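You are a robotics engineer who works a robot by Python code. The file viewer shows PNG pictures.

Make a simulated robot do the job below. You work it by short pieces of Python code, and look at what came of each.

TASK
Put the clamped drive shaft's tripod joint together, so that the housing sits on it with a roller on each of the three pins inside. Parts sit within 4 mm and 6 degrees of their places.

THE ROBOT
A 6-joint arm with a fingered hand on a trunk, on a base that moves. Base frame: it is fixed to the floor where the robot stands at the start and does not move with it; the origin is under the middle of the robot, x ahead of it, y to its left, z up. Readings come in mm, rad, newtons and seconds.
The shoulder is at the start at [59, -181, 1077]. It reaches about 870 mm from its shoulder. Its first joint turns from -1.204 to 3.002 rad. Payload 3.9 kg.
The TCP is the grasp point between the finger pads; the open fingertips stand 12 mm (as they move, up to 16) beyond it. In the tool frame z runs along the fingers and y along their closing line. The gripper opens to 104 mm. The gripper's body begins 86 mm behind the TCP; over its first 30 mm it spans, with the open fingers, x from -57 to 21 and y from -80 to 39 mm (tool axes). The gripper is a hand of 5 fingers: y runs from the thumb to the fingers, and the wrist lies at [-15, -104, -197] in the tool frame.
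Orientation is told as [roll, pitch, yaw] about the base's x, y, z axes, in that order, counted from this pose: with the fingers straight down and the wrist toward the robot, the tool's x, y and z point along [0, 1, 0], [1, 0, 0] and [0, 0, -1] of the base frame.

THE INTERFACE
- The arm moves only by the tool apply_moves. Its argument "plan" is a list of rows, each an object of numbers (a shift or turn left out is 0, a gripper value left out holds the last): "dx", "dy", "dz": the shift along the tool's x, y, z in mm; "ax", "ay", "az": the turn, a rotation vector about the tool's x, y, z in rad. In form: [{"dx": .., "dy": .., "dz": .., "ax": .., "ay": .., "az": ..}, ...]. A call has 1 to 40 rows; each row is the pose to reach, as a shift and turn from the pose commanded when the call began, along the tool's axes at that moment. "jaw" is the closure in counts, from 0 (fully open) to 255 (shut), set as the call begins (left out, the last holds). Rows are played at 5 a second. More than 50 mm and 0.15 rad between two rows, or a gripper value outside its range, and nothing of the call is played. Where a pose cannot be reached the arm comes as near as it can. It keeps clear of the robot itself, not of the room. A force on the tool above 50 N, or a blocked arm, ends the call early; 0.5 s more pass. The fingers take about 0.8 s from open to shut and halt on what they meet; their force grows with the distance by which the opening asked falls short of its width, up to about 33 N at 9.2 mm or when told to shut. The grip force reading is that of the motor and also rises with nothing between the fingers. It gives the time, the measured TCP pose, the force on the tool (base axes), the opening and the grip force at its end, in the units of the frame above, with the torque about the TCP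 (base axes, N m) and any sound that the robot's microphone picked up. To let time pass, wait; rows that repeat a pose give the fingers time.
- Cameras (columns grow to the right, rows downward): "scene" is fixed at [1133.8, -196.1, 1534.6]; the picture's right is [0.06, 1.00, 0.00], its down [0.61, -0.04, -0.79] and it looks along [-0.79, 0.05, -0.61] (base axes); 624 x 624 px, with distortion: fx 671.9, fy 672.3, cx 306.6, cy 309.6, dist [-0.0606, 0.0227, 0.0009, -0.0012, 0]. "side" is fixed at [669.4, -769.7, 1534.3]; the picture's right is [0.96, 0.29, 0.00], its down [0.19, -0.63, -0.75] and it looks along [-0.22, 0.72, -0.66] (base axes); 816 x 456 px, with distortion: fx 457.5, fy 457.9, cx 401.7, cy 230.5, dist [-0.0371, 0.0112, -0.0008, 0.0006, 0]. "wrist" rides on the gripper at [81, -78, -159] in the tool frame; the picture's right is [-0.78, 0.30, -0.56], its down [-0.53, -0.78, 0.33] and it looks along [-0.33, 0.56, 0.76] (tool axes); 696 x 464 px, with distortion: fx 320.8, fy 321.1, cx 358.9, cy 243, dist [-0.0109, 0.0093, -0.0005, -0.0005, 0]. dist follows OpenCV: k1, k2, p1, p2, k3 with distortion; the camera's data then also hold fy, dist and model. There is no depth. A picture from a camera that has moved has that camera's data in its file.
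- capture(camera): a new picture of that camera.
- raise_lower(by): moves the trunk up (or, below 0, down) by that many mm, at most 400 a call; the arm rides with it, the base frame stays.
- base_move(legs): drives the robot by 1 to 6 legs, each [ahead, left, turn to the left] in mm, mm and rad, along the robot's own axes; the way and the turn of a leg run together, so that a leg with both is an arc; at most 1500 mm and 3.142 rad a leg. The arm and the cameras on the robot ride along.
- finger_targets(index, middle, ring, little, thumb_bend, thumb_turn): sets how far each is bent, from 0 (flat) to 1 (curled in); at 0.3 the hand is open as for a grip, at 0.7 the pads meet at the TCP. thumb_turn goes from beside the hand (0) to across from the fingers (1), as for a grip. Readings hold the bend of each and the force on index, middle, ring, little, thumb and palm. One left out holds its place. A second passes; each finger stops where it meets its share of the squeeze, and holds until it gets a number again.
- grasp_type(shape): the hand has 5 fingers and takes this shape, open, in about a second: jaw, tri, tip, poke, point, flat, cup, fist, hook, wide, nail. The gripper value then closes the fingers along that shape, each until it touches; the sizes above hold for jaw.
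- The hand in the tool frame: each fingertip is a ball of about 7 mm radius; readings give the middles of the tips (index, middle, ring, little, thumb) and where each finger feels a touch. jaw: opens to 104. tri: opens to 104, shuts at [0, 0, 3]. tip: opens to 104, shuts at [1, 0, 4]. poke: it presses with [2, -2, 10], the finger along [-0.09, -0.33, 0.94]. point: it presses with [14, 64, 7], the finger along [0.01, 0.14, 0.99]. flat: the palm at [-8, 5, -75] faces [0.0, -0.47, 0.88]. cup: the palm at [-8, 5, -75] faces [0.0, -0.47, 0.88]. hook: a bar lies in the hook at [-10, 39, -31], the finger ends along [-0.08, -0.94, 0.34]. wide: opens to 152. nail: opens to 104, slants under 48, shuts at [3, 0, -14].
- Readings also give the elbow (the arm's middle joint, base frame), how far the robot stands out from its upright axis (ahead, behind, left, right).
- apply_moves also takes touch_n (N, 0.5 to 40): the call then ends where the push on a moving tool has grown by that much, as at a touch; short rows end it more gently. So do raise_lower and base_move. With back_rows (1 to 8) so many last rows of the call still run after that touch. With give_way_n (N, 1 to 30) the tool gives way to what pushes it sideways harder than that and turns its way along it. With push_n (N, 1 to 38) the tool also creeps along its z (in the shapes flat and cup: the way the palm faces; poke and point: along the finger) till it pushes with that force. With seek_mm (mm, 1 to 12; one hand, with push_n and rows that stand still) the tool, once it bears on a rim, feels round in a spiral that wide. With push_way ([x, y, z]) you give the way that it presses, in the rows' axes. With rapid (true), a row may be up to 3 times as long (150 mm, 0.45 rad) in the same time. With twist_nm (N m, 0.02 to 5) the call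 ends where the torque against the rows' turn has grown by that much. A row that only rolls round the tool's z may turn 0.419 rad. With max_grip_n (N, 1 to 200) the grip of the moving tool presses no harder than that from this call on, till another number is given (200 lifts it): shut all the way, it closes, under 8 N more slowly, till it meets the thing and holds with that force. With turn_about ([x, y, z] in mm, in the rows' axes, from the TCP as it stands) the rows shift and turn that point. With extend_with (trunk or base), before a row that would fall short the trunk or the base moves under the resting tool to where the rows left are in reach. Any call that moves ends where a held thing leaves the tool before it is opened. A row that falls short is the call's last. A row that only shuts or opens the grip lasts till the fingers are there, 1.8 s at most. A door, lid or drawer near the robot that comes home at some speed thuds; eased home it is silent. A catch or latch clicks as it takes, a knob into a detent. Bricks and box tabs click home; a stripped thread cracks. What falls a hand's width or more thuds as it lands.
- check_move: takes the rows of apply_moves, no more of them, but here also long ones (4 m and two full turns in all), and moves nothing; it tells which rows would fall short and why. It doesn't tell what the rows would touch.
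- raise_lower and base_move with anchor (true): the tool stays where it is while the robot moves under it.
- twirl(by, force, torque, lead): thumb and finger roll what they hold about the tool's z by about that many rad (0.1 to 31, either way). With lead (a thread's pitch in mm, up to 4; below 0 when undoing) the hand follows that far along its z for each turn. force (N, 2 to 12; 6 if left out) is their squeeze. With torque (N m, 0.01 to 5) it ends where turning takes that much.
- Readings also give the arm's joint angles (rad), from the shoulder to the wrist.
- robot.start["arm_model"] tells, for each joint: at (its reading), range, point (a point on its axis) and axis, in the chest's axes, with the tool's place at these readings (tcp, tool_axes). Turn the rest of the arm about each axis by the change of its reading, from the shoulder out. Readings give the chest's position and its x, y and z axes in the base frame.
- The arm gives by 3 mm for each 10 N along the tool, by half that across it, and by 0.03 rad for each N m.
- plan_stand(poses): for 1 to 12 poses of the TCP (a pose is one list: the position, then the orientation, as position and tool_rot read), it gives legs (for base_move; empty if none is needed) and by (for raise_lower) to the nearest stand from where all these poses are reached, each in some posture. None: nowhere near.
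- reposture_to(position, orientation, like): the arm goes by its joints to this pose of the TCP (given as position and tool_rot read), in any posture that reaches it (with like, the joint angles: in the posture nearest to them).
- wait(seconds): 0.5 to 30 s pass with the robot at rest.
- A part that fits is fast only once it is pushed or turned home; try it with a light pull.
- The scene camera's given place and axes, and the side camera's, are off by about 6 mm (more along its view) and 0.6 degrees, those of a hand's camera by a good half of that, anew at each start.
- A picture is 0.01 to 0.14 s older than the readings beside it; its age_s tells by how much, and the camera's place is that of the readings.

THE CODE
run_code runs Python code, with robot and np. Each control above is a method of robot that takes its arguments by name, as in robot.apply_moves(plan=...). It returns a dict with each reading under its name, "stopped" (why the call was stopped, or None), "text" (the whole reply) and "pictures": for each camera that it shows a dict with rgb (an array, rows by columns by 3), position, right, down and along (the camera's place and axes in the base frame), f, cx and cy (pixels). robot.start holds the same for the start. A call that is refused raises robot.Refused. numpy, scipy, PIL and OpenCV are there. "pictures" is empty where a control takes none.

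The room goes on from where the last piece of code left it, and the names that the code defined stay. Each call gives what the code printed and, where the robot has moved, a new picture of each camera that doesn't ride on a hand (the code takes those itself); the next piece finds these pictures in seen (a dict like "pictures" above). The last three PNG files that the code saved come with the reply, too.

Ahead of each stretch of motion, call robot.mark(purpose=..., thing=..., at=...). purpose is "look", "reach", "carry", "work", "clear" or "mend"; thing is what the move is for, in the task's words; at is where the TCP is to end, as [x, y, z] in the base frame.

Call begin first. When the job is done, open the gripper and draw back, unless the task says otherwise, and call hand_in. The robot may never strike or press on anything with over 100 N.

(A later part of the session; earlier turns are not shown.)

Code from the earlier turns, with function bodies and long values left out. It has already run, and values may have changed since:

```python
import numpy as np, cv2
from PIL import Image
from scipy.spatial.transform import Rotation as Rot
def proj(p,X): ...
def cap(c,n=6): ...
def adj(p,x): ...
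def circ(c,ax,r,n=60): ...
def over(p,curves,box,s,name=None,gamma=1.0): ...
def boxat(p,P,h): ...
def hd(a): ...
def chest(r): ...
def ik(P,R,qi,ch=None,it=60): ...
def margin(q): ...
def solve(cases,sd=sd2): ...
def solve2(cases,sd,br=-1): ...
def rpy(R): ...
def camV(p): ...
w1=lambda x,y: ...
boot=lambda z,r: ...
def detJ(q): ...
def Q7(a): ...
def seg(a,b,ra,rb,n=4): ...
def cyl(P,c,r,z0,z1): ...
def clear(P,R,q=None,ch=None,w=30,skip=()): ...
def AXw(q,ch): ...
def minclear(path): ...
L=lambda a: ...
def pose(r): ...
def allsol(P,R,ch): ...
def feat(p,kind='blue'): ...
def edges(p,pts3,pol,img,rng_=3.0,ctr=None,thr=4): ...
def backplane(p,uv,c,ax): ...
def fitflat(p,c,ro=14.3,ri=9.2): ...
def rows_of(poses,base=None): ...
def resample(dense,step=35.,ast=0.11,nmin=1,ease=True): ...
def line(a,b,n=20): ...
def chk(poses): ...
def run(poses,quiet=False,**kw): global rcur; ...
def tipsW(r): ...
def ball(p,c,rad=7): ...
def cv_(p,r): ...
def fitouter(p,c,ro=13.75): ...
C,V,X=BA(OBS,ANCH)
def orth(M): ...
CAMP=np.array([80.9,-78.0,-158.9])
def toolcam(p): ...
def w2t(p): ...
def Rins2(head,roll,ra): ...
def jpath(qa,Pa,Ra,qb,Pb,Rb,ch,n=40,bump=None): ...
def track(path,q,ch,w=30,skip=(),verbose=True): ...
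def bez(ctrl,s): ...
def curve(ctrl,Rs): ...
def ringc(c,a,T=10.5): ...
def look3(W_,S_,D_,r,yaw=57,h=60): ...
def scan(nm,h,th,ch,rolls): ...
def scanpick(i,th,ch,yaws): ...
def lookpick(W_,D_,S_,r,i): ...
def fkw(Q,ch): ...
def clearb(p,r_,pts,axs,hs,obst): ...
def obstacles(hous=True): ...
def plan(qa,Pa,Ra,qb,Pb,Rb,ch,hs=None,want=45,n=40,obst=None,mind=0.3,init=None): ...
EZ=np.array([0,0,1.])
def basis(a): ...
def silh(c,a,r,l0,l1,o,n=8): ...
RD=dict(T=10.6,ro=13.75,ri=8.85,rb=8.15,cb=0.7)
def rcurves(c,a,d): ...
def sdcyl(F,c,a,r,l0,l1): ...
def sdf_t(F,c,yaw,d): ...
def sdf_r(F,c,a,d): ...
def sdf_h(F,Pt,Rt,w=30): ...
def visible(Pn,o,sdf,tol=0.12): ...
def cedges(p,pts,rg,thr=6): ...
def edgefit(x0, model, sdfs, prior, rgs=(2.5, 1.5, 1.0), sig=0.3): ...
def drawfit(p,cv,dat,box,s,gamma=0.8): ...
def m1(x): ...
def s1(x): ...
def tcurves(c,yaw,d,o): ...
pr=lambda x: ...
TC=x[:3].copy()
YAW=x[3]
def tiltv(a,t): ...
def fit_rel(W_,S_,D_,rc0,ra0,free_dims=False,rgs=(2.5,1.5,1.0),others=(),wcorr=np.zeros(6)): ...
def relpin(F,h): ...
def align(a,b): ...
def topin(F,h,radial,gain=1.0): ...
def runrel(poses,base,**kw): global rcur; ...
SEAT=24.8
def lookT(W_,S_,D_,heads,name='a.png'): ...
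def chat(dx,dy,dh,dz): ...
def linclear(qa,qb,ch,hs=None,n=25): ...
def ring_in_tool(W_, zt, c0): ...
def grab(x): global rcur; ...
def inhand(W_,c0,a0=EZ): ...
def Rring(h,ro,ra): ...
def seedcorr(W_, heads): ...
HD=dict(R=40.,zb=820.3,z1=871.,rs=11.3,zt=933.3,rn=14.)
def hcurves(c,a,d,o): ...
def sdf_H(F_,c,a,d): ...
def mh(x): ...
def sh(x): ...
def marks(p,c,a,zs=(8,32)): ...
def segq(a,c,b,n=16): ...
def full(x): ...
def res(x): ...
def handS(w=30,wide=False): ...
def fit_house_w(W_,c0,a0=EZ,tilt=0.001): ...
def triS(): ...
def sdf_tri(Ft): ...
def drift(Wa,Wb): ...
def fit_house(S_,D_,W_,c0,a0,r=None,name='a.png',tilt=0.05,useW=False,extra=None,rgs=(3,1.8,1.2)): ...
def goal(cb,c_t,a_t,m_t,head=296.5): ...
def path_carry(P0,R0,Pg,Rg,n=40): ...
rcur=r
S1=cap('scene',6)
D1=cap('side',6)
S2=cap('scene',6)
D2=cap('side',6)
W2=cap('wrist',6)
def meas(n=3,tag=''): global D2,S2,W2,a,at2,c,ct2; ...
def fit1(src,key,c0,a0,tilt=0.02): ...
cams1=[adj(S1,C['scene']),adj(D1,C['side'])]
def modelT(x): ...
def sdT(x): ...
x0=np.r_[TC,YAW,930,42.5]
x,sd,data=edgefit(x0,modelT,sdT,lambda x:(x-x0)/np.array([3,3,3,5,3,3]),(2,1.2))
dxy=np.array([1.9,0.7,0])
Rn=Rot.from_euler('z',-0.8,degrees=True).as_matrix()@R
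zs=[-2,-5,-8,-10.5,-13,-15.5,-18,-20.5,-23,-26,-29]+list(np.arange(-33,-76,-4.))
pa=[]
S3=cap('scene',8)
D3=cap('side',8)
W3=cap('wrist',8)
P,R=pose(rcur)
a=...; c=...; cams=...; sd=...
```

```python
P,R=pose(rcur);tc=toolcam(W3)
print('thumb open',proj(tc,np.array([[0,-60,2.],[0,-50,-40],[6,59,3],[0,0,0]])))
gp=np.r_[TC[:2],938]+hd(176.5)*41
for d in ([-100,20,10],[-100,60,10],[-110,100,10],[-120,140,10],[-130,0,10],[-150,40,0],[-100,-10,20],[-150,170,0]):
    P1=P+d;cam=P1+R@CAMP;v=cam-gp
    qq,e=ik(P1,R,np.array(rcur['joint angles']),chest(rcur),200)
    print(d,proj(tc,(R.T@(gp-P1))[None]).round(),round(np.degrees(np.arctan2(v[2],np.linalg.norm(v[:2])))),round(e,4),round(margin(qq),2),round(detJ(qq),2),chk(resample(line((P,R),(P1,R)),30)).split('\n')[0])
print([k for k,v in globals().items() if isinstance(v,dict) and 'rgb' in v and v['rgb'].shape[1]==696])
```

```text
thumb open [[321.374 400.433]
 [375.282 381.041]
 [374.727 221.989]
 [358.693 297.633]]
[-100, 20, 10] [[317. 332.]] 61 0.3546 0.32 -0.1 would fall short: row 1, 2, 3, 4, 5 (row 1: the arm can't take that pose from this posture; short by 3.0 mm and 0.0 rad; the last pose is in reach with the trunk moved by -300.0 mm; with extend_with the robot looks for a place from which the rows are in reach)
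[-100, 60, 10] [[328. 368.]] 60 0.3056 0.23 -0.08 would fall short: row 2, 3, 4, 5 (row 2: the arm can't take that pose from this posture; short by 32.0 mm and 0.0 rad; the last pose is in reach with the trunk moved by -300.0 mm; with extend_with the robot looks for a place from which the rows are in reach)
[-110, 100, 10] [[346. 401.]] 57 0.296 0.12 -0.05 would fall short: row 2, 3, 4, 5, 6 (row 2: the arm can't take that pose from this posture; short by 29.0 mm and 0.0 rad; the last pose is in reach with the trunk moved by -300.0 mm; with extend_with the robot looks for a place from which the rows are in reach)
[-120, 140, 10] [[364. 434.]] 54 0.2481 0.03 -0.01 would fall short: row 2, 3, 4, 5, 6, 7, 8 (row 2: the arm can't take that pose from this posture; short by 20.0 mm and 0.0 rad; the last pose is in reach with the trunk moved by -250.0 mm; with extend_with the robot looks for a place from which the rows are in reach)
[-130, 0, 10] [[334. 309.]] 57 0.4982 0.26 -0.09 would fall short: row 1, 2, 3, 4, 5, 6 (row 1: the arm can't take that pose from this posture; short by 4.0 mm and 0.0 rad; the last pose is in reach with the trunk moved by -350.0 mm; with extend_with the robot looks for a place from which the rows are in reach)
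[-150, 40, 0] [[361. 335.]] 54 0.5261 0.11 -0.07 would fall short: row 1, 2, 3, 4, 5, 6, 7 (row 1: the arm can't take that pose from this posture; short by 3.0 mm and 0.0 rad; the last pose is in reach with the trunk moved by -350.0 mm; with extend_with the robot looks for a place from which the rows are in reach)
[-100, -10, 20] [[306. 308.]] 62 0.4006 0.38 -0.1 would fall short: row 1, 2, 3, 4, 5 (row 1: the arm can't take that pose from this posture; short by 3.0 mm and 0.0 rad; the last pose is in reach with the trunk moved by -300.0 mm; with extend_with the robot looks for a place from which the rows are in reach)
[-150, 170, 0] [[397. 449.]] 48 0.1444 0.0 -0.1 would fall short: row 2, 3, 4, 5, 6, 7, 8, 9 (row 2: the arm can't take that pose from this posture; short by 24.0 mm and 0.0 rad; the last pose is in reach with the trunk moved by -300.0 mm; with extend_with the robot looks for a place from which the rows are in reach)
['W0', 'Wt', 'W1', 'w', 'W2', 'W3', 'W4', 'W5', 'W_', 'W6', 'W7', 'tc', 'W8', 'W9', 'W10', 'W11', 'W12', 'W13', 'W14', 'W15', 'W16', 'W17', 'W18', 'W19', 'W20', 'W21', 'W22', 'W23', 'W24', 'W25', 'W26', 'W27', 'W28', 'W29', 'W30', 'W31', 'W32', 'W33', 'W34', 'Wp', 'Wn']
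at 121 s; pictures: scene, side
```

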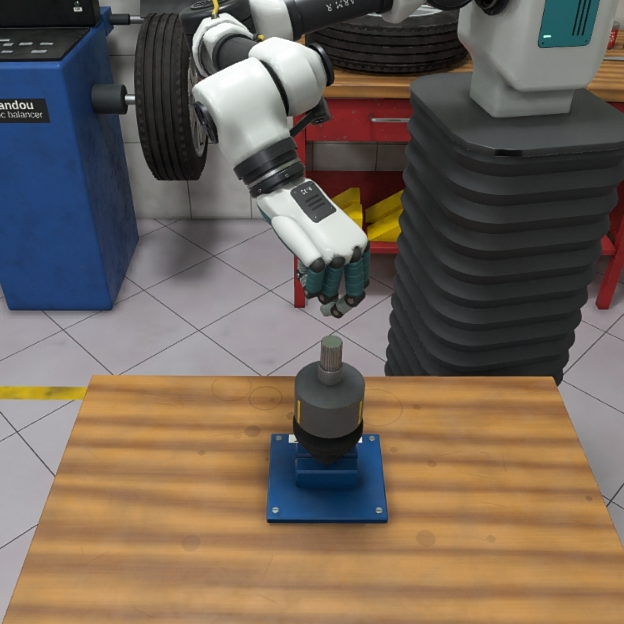

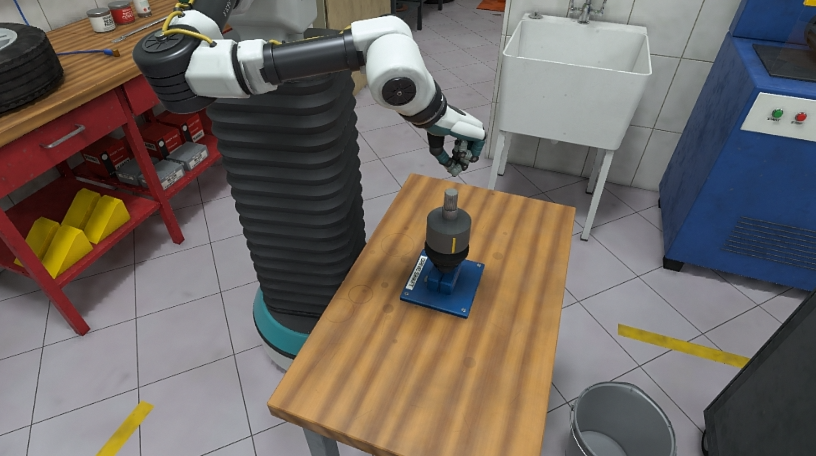

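```python
res=[]
ch=chest(rcur);qc=np.array(rcur['joint angles'])
for dx in (0,-20,-40,-60,-80):
  for dy in (60,90,120,150):
    for dyaw in (0,-15,-30,-45):
      for tl in (0,0.15,0.3):
        P1=P+[dx,dy,10];R1=Rot.from_euler('z',dyaw,degrees=True).as_matrix()@R@Rot.from_rotvec([-tl,0,0]).as_matrix()
        qq=qc.copy();ok=True;mm=9;dd=9
        for P_,R_ in line((P,R),(P1,R1),5)[1:]:
            qq,e=ik(P_,R_,qq,ch,40);mm=min(mm,margin(qq));dd=min(dd,-detJ(qq))
            if e>1e-3: ok=False;break
        if not ok or mm<0.15 or dd<0.15: continue
        cam=P1+R1@CAMP;h=np.degrees(np.arctan2(*(cam-TC)[1::-1]));g=np.r_[TC[:2],938]+hd(h)*41;v=cam-g
        uv=proj(tc,(R1.T@(g-P1))[None])[0]
        res.append((round(np.degrees(np.arctan2(v[2],np.linalg.norm(v[:2])))),dx,dy,dyaw,tl,round(h),uv.round().tolist(),round(mm,2),round(dd,2)))
res.sort()
for r_ in res:
    if r_[6][1]<440: print(r_)
```

```text
(60, 0, 150, -30, 0, 118, [326.0, 422.0], np.float64(0.24), np.float64(0.19))
(61, -20, 150, -15, 0, 129, [316.0, 437.0], np.float64(0.27), np.float64(0.18))
(63, 0, 120, -30, 0, 122, [306.0, 406.0], np.float64(0.32), np.float64(0.16))
(66, -20, 120, 0, 0, 141, [278.0, 435.0], np.float64(0.38), np.float64(0.23))
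(66, 0, 120, -15, 0, 130, [286.0, 427.0], np.float64(0.37), np.float64(0.23))
(69, -20, 90, 0, 0, 149, [267.0, 409.0], np.float64(0.43), np.float64(0.19))
(69, 0, 90, -15, 0, 136, [269.0, 405.0], np.float64(0.41), np.float64(0.21))
(72, 0, 60, -15, 0, 145, [252.0, 384.0], np.float64(0.45), np.float64(0.16))
(72, 0, 90, 0, 0, 145, [248.0, 416.0], np.float64(0.51), np.float64(0.28))
(74, 0, 60, 0, 0, 156, [238.0, 391.0], np.float64(0.56), np.float64(0.26))
at 121 s; pictures: none, as the robot has not moved
```

```python
P1=P+[-8,122,10];R1=Rot.from_euler('z',-15,degrees=True).as_matrix()@R
pa=resample(line((P,R),(P1,R1)),step=25,ast=0.08)
robot.mark(purpose='clear',thing='housing',at=[float(v) for v in P1])
r=runrel(pa,(P,R),jaw=0)
S4=cap('scene',10);D4=cap('side',10);W4=cap('wrist',10)
c,a,sd,cams=fit_house(S4,D4,W4,c,a,rgs=(2.5,1.5,1.0));print(c,a,sd,np.degrees(np.arccos(a[2])))
for p in cams+[camV(W4)]: print(marks(p,c,a))
print('axis at roller level',c+a*(TC[2]-c[2])/a[2],TC)
Image.fromarray(np.hstack([over(p,[],boxat(p,TC-EZ*35,h),s,gamma=0.45) for p,h,s in ((cams[0],50,8),(cams[1],40,10))])).save('b.png')
Image.fromarray(W4['rgb']).resize((1392,928),Image.LANCZOS).save('w.png')
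Image.fromarray(over(camV(W4),[],boxat(camV(W4),TC-EZ*20,70),7,gamma=0.5)).save('c.png')
```

```text
clock: 123.6|position: [551.1, -8.3, 1111.9]|tool_rot: [-0.01, -0.038, 0.572]|contact_force: [-0.8, -0.3, 0.4]|wrist_torque: [0.0, 0.01, 0.0]|gripper_width: 103.9|finger_force: 0.2|finger forces: [0.0, 0.0, 0.0, 0.1, 0.1, 0.0]|fingertips: [[8.3, 59.1, 3.4], [-8.8, 59.7, 4.2], [-25.3, -6.9, -55.9], [-35.8, -8.4, -62.1], [0.2, -58.3, 2.1]]|joint angles: [0.222, 0.897, 0.0, 2.183, 1.026, -1.452, 0.103]
[ 565.695 -130.934  946.38 ] [-0.005  0.009  1.   ] [0.169 0.118 0.132 0.002 0.002] 0.5654525203014665
[(295.6, 94, 0.54), (58.2, 62, 0.44)]
[(296.3, 100, 0.96)]
[]
axis at roller level [ 565.553 -130.682  975.677] [ 565.353 -130.951  975.677]
at 124 s; pictures: scene, side, b.png, w.png, c.png
```

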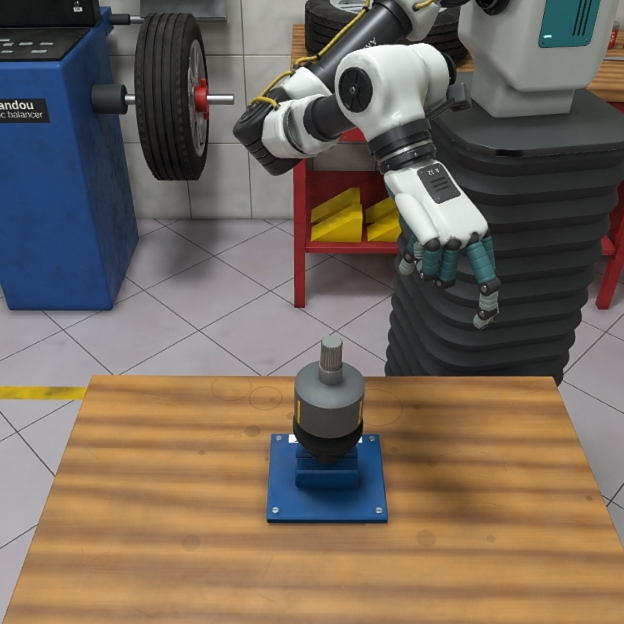

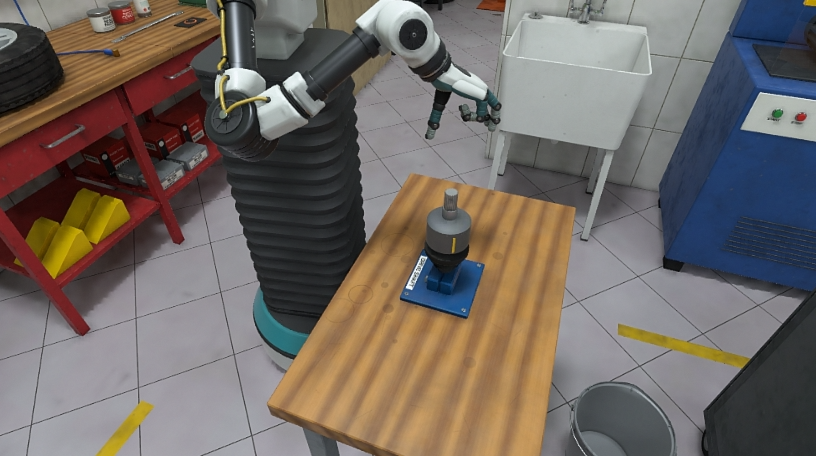

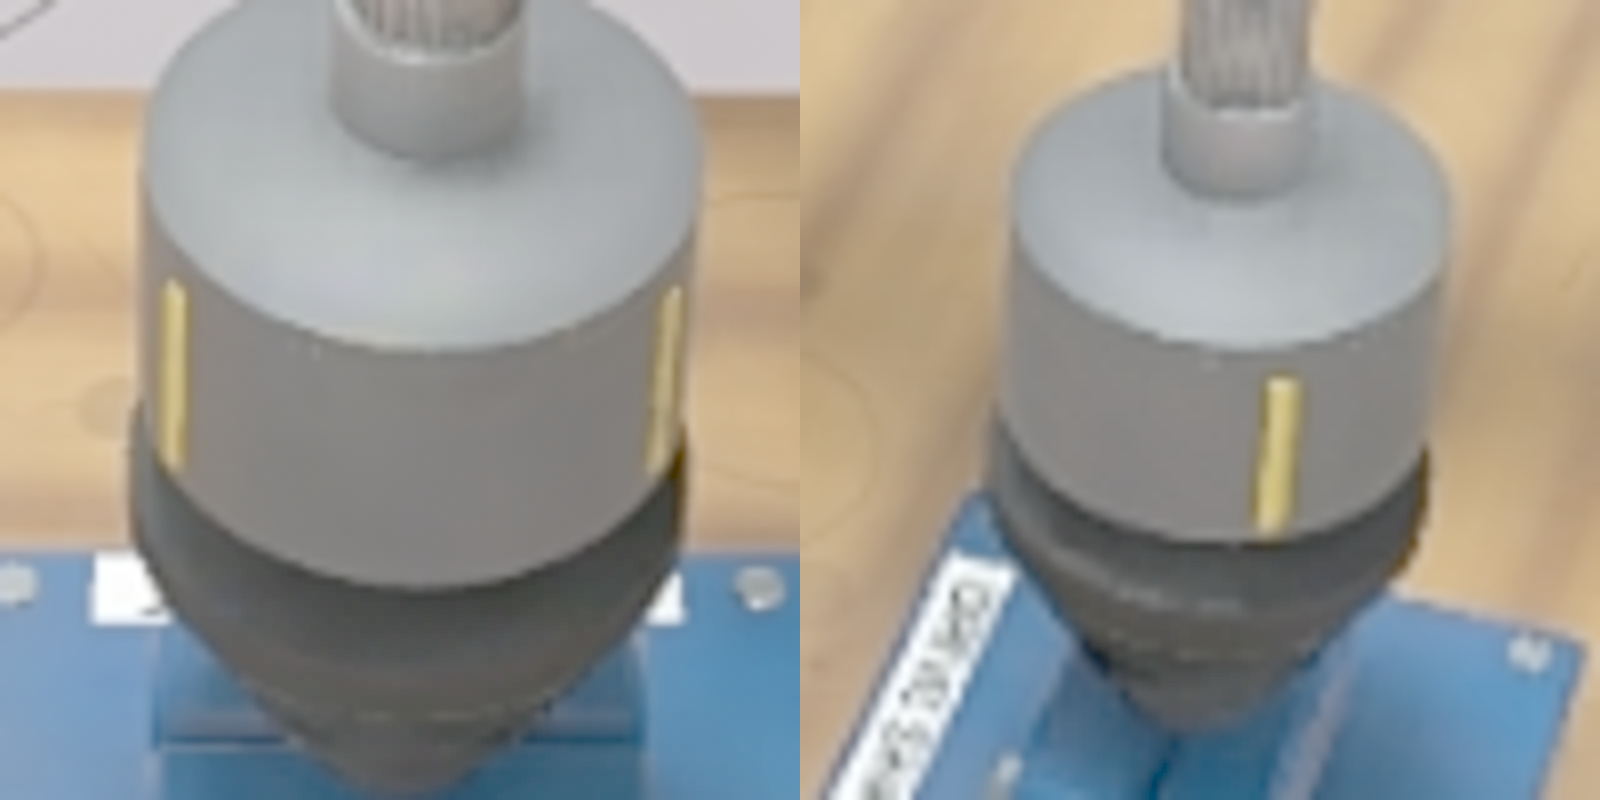

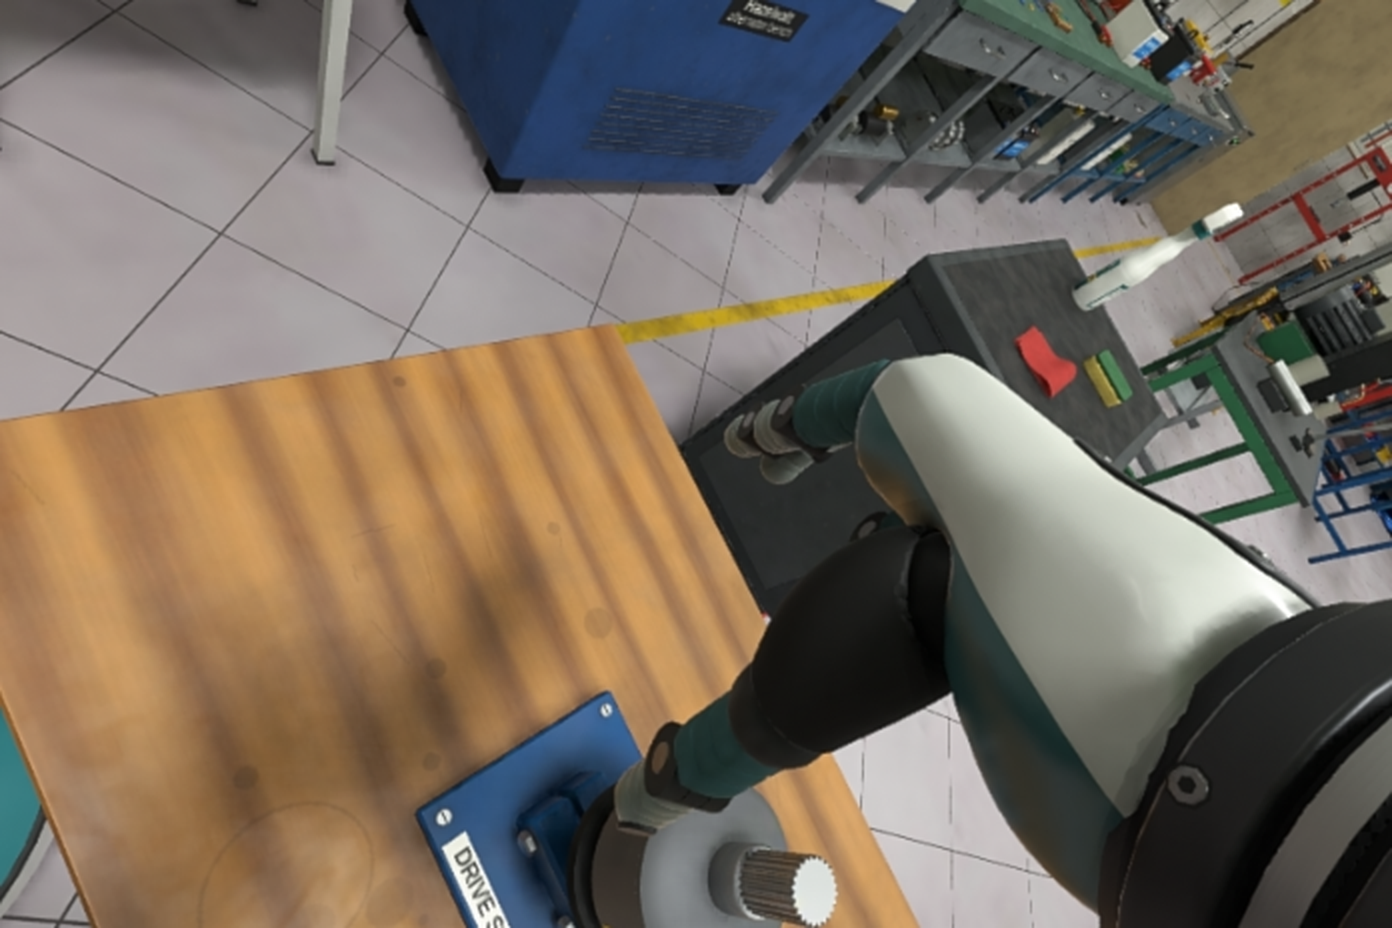

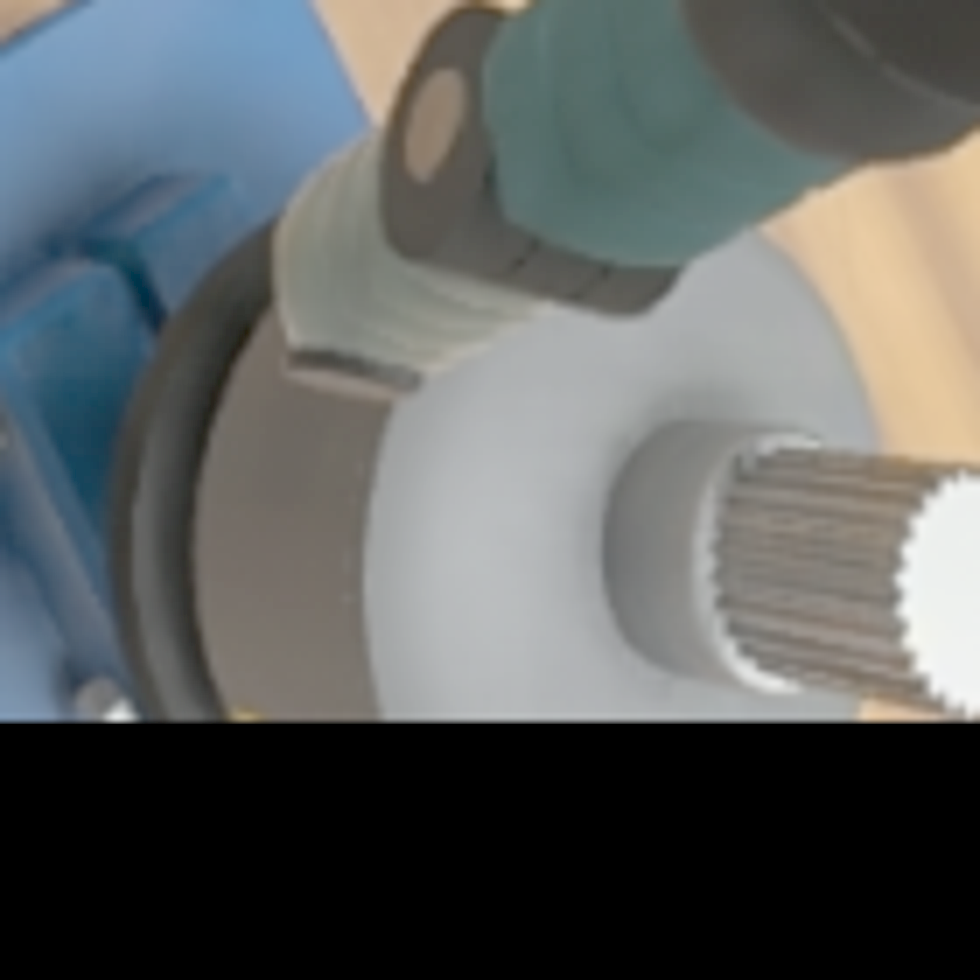

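Request:
hand_in()

```text
Handed in.
```

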